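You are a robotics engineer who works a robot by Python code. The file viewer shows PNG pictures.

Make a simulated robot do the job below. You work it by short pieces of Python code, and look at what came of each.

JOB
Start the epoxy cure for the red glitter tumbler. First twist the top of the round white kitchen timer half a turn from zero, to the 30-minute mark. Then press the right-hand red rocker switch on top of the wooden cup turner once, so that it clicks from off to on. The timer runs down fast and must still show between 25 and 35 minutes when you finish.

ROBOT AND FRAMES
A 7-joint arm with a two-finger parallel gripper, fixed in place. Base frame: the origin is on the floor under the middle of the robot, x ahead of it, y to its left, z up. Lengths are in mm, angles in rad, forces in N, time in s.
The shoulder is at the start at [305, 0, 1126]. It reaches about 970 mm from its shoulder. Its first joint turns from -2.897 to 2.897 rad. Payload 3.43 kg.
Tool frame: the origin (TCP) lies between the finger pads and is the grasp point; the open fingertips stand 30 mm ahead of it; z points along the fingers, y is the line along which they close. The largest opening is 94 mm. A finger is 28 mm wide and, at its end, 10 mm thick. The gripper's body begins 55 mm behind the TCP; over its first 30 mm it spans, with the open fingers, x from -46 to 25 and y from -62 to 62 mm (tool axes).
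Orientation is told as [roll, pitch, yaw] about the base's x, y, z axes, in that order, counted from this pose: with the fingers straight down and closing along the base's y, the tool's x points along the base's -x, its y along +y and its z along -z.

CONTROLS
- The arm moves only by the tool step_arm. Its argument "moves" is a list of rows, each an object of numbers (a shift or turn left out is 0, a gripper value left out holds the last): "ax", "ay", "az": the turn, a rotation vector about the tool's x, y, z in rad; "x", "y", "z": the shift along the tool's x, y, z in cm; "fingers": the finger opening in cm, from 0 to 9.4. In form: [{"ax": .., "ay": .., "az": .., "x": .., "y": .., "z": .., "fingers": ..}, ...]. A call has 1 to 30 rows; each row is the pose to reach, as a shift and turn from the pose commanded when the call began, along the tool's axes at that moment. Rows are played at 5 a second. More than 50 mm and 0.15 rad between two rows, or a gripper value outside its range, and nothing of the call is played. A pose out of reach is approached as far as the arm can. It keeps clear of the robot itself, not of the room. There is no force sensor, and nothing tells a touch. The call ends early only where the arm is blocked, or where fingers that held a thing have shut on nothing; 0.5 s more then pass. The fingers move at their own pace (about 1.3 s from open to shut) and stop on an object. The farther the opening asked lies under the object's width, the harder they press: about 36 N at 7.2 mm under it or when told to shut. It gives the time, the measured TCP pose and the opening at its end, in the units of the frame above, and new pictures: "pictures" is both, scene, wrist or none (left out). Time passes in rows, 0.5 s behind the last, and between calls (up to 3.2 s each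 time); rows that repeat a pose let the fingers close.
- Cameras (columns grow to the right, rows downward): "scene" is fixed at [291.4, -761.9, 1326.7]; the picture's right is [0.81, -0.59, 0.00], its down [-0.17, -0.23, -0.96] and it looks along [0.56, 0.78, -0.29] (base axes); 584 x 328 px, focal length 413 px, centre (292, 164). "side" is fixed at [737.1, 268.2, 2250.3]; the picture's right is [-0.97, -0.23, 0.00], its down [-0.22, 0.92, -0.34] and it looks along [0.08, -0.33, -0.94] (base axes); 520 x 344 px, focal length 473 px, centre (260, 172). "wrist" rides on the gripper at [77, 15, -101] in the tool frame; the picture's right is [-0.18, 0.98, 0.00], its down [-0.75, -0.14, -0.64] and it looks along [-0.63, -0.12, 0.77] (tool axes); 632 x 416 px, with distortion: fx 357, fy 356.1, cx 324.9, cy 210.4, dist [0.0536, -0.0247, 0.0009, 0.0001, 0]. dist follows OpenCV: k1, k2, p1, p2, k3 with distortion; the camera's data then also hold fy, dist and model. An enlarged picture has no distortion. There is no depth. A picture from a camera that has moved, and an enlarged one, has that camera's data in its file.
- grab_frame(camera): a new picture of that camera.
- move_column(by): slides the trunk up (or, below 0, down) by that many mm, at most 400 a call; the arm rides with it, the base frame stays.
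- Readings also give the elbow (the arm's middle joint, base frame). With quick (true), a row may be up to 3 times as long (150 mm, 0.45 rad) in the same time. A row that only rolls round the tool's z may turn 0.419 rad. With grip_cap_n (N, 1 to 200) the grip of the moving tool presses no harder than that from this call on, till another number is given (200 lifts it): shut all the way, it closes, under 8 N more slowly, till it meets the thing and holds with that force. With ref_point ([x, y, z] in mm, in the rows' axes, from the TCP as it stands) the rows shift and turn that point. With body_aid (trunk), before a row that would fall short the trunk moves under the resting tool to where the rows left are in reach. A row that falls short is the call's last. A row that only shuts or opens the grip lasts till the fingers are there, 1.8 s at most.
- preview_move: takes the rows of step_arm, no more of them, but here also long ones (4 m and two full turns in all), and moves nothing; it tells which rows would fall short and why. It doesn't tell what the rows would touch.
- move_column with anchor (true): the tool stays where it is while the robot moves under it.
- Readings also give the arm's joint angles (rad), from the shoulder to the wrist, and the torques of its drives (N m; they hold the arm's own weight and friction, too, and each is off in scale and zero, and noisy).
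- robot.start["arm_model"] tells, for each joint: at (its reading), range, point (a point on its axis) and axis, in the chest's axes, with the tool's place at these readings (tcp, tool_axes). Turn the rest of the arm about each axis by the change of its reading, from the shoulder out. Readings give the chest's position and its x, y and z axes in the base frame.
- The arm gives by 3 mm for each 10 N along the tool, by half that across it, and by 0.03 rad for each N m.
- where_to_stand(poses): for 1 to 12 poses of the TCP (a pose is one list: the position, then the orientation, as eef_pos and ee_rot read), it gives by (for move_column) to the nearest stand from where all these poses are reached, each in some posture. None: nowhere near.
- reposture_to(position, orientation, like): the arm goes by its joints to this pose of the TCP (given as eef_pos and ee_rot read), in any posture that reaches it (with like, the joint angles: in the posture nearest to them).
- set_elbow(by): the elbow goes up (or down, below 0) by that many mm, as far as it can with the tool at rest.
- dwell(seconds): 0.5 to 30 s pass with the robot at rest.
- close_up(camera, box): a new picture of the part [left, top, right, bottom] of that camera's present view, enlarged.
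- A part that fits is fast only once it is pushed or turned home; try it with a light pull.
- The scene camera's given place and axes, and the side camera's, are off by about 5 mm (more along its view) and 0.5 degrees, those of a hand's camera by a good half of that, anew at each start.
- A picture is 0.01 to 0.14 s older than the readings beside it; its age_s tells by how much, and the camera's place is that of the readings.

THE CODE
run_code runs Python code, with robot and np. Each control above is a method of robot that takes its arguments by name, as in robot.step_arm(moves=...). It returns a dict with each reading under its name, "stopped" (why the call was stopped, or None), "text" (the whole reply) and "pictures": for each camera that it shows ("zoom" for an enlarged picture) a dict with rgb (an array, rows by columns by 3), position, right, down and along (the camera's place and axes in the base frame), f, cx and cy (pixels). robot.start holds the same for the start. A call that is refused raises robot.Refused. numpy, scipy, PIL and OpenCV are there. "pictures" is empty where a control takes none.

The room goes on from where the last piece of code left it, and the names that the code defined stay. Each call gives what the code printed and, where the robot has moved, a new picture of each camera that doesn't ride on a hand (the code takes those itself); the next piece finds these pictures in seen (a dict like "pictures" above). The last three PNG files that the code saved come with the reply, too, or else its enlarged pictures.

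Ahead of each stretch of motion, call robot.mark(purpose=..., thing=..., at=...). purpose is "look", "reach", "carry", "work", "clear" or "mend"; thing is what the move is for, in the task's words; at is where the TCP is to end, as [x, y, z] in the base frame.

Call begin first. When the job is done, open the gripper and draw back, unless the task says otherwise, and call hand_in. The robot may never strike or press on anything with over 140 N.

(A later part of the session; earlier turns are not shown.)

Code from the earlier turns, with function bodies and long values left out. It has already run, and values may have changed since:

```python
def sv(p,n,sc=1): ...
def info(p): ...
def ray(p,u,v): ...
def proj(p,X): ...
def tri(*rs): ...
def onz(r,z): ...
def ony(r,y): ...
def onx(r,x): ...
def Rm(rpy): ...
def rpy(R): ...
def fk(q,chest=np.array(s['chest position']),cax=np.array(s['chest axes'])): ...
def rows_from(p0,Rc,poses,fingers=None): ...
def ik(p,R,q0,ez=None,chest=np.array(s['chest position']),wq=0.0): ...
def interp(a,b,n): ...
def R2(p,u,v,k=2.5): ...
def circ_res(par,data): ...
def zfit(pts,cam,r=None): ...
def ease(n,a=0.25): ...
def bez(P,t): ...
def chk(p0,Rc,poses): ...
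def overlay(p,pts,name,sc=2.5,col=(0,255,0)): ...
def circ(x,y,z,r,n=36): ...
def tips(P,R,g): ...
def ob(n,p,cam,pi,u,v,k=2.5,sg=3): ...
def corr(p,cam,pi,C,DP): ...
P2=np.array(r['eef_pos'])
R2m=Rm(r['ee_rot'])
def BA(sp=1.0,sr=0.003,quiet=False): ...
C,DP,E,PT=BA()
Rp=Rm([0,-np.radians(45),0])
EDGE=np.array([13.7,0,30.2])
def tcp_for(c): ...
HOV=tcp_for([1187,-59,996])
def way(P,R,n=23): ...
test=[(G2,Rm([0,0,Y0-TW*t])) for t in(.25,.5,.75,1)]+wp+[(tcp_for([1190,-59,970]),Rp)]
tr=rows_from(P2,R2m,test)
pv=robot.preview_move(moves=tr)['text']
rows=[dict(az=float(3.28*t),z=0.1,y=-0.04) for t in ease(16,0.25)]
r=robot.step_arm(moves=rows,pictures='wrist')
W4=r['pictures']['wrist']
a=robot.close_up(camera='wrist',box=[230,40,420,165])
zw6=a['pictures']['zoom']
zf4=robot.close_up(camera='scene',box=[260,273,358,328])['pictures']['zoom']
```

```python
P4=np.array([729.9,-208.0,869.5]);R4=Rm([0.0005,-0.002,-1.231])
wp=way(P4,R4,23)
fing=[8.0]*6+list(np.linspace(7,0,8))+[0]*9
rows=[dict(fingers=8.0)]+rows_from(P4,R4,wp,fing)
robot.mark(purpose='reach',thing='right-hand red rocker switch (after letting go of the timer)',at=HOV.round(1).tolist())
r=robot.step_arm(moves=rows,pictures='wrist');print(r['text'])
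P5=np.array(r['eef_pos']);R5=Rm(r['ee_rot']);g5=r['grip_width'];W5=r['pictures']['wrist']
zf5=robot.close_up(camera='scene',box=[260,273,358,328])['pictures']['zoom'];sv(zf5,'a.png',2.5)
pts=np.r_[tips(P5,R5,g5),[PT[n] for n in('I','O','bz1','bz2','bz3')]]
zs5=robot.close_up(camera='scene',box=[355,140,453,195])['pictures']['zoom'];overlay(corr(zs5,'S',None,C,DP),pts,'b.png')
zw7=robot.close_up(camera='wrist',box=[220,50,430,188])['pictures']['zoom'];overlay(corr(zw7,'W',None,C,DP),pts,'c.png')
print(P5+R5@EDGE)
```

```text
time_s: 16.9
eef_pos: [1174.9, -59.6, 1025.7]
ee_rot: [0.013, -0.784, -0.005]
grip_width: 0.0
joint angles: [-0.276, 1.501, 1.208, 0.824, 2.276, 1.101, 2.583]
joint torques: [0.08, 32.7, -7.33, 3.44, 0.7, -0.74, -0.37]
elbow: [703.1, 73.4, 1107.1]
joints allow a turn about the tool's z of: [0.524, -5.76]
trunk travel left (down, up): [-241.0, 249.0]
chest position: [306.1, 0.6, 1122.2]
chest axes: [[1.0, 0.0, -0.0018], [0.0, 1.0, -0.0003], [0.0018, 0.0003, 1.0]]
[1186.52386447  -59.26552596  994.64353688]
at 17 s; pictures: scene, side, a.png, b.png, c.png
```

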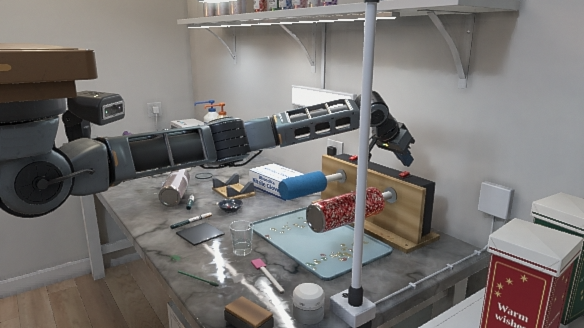

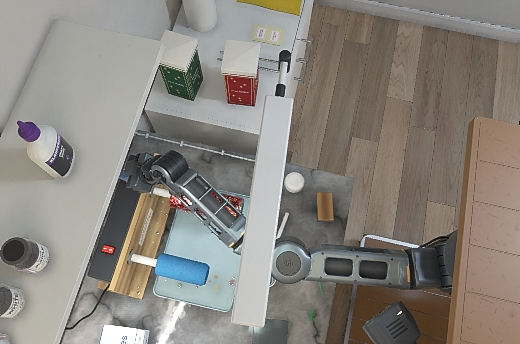

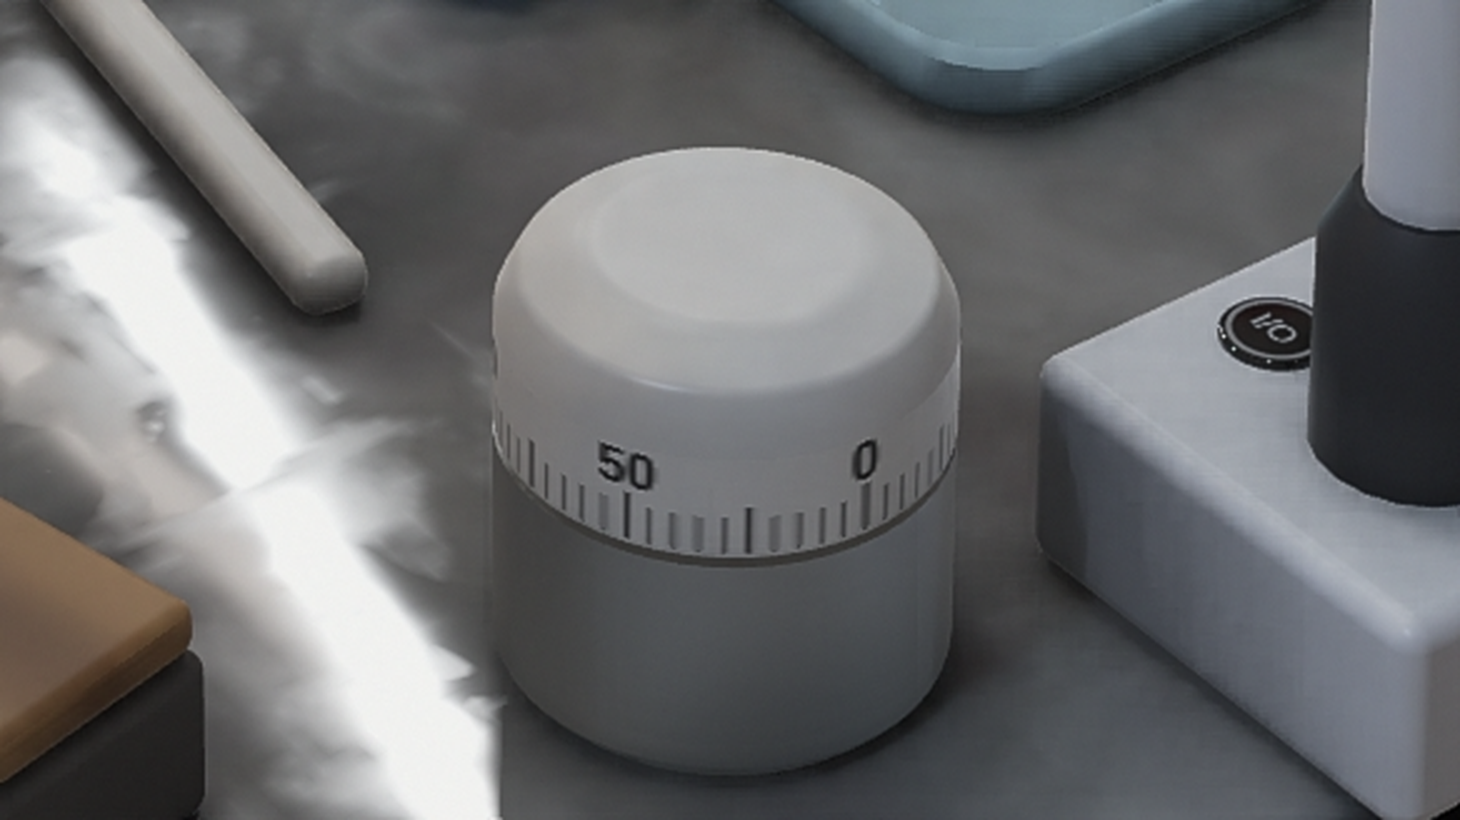

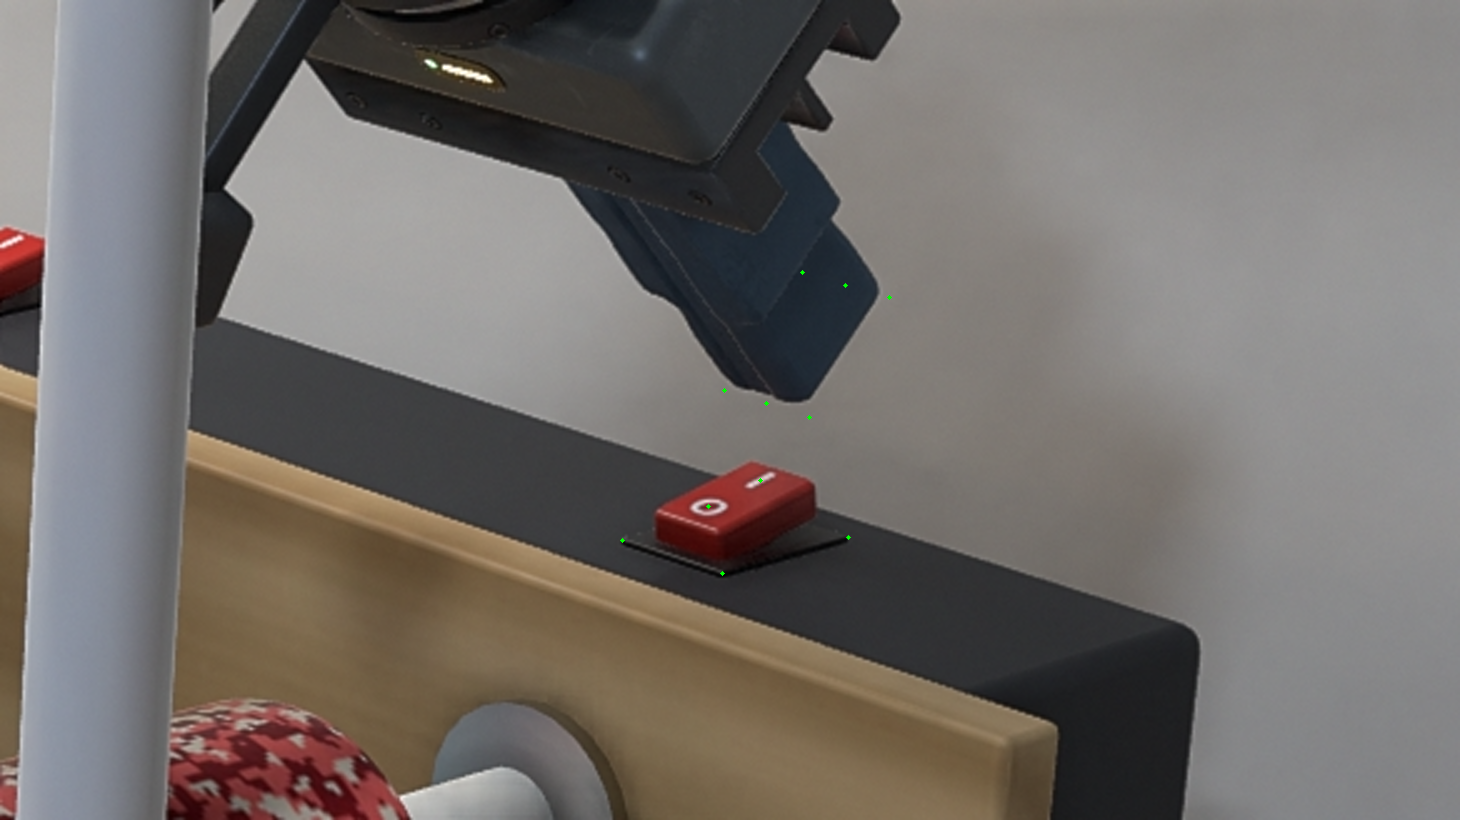

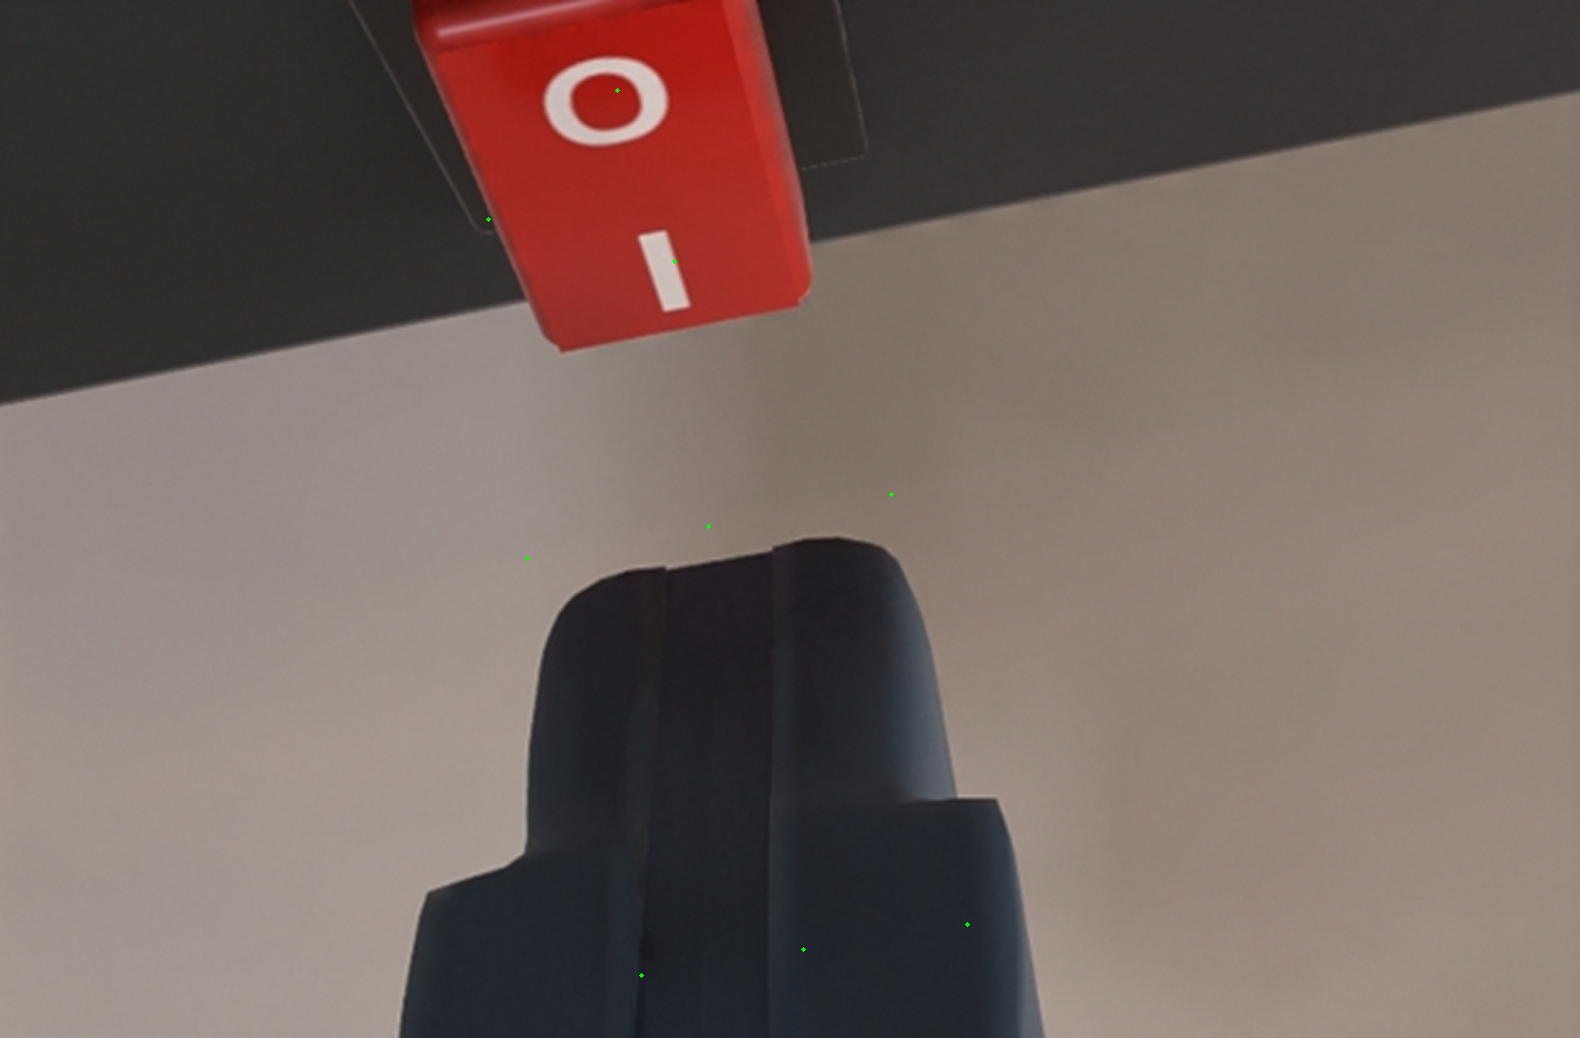

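```python
def redlow(p):
    a=np.asarray(p['rgb']).astype(float)[190:240,255:292]
    m=(a[...,0]>1.7*a[...,1])&(a[...,0]>1.7*a[...,2])&(a[...,0]>55)
    ys=np.where(m.sum(1)>=3)[0]
    return 190+ys.max() if len(ys) else None
low0=redlow(zs5)
def shift_rows(ds,f=None): return rows_from(np.zeros(3),Rp,[(np.array(d,float),Rp) for d in ds],f)
robot.mark(purpose='work',thing='right-hand red rocker switch, press its raised I end',at=(P5+[3,0,-22.5]).round(1).tolist())
r=robot.step_arm(moves=shift_rows([[1.2,0,-5],[2.5,0,-11],[3,0,-16],[3,0,-20],[3,0,-22.5]]));print(r['text'])
zs6=robot.close_up(camera='scene',box=[355,140,453,195])['pictures']['zoom'];sv(zs6,'a.png',2.5)
low1=redlow(zs6);print(low0,low1)
if low1 is not None and low0-low1>=4:
    P6=np.array(r['eef_pos']);end=np.array([-60,0,85.])
    robot.mark(purpose='clear',thing='right-hand red rocker switch',at=(P6+end).round(1).tolist())
    ds=[bez([[0,0,0],[0,0,50],end],t) for t in ease(7,0.3)]
    r=robot.step_arm(moves=shift_rows(ds,[0,0,4,9.4,9.4,9.4,9.4]));print(r['text'])
    zs7=robot.close_up(camera='scene',box=[355,140,453,195])['pictures']['zoom'];sv(zs7,'b.png',2.5)
zf6=robot.close_up(camera='scene',box=[260,273,358,328])['pictures']['zoom'];sv(zf6,'c.png',2.5)
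```

```text
time_s: 18.1
eef_pos: [1179.0, -59.2, 1007.0]
ee_rot: [0.01, -0.791, -0.005]
grip_width: 0.0
joint angles: [-0.271, 1.478, 1.223, 0.808, 2.286, 1.065, 2.578]
joint torques: [1.21, 26.81, -5.39, 2.62, -0.09, -0.05, -0.32]
elbow: [701.9, 72.3, 1101.6]
joints allow a turn about the tool's z of: [0.524, -5.76]
trunk travel left (down, up): [-241.0, 249.0]
chest position: [305.9, 0.6, 1122.3]
chest axes: [[1.0, 0.0, -0.0017], [0.0, 1.0, -0.0003], [0.0017, 0.0003, 1.0]]
222 216
time_s: 20.1
eef_pos: [1118.6, -59.1, 1088.7]
ee_rot: [0.005, -0.787, 0.001]
grip_width: 90.3
joint angles: [-0.417, 1.536, 1.185, 1.166, 2.267, 1.297, 2.45]
joint torques: [0.44, 29.78, -9.11, 2.22, 0.69, -0.5, -0.34]
elbow: [690.0, 130.2, 1123.9]
joints allow a turn about the tool's z of: [0.698, -5.76]
trunk travel left (down, up): [-241.0, 249.0]
chest position: [307.7, 1.7, 1122.3]
chest axes: [[1.0, 0.0, -0.0018], [0.0, 1.0, -0.0003], [0.0018, 0.0003, 1.0]]
at 21 s; pictures: scene, side, a.png, b.png, c.png
```

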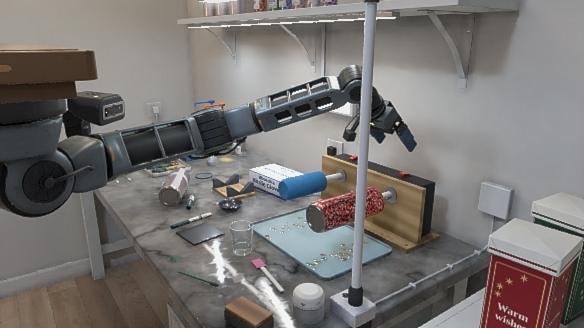

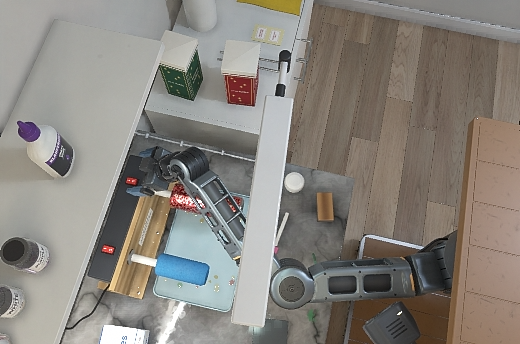

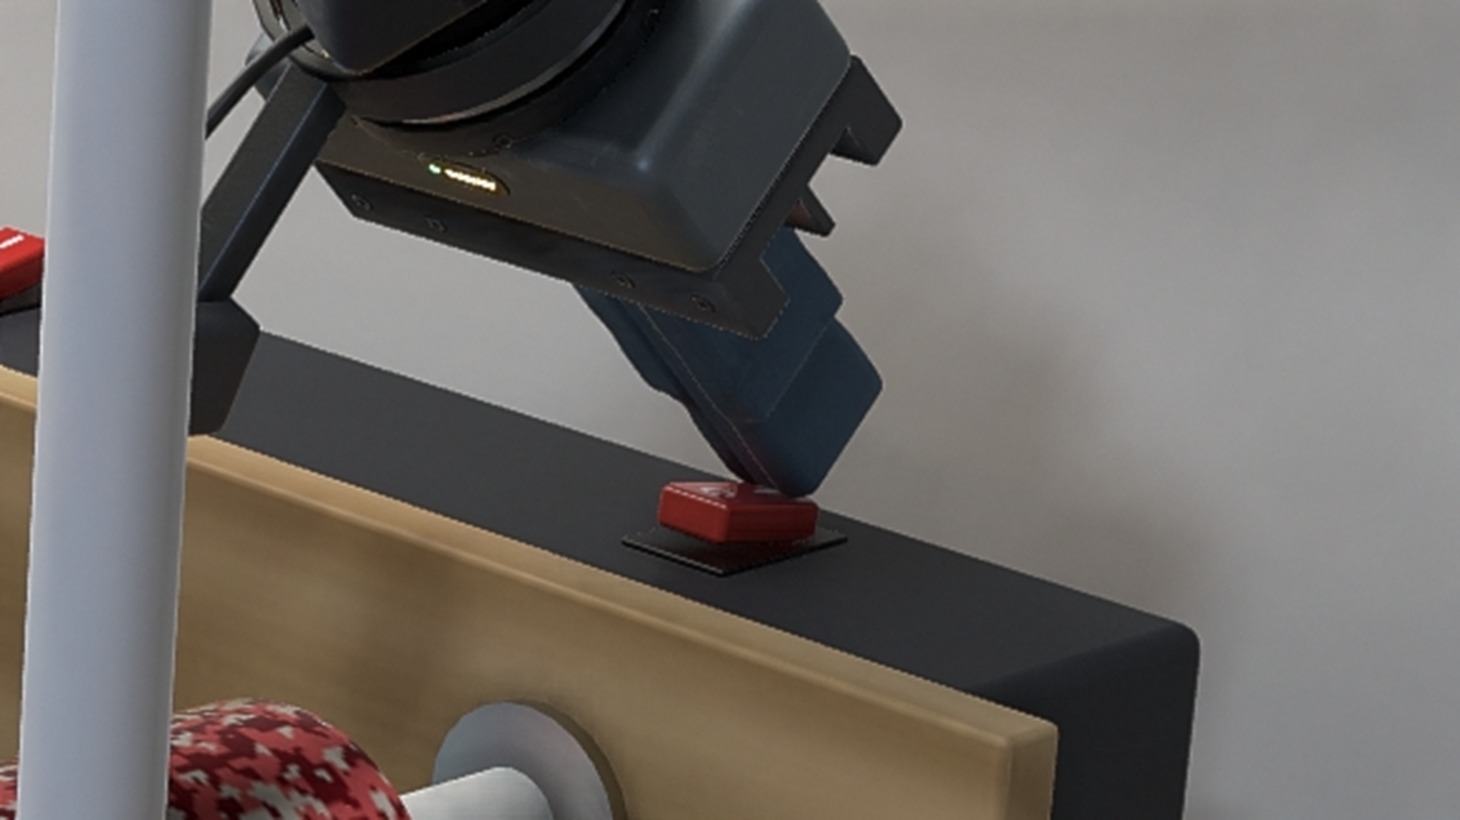

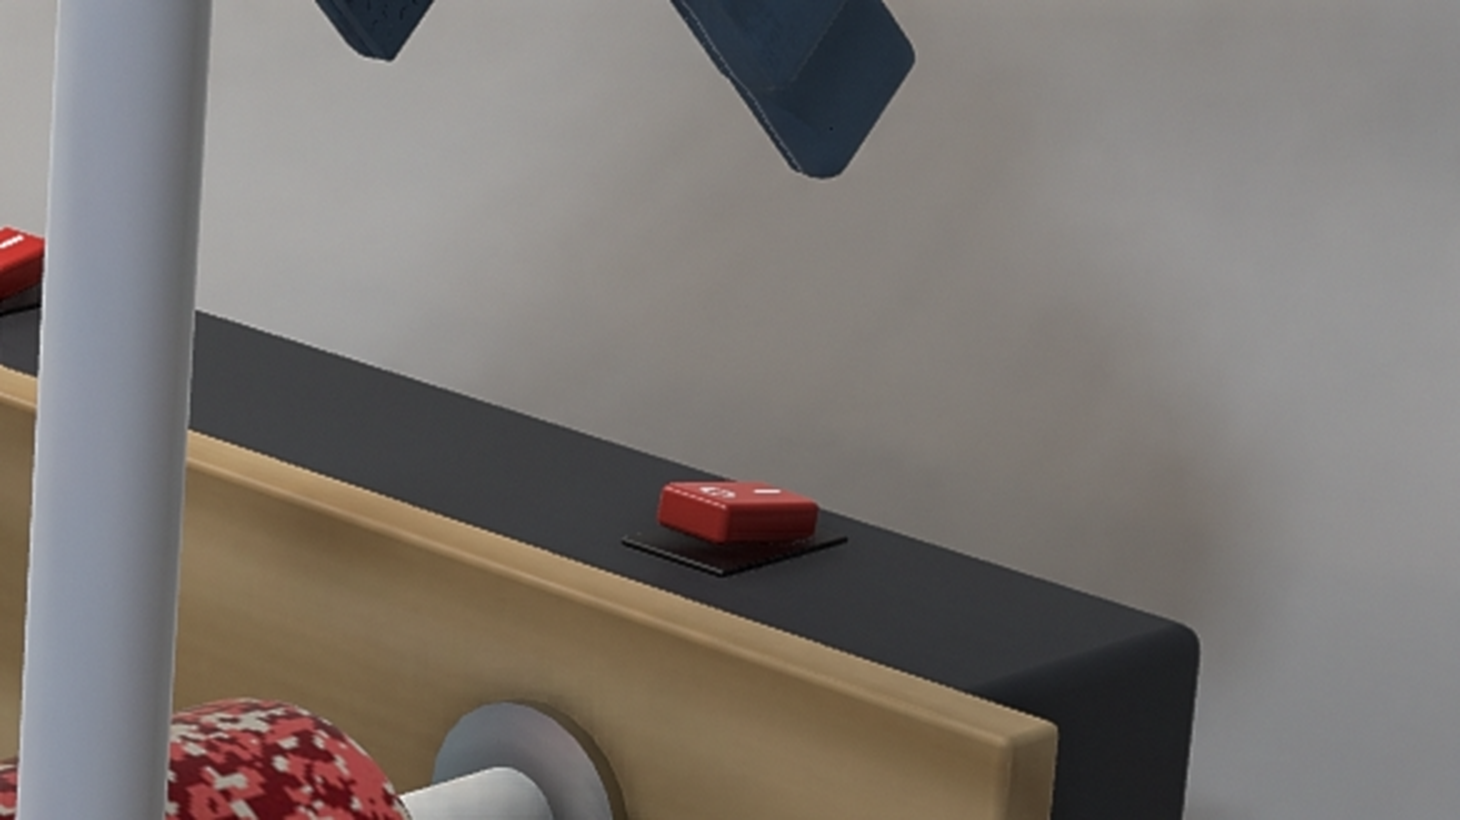

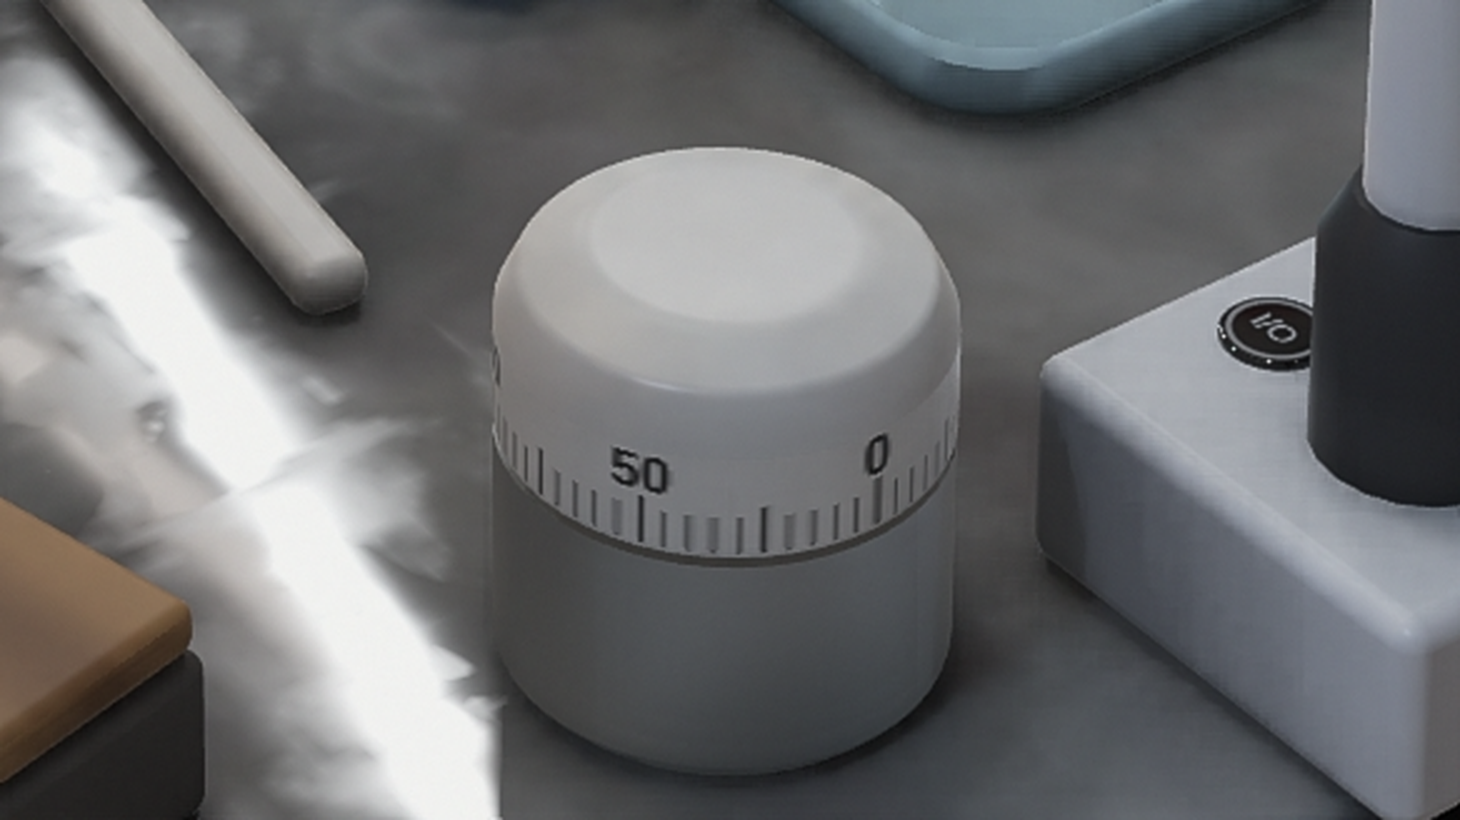

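Request:
hand_in()

```text
Handed in.
```

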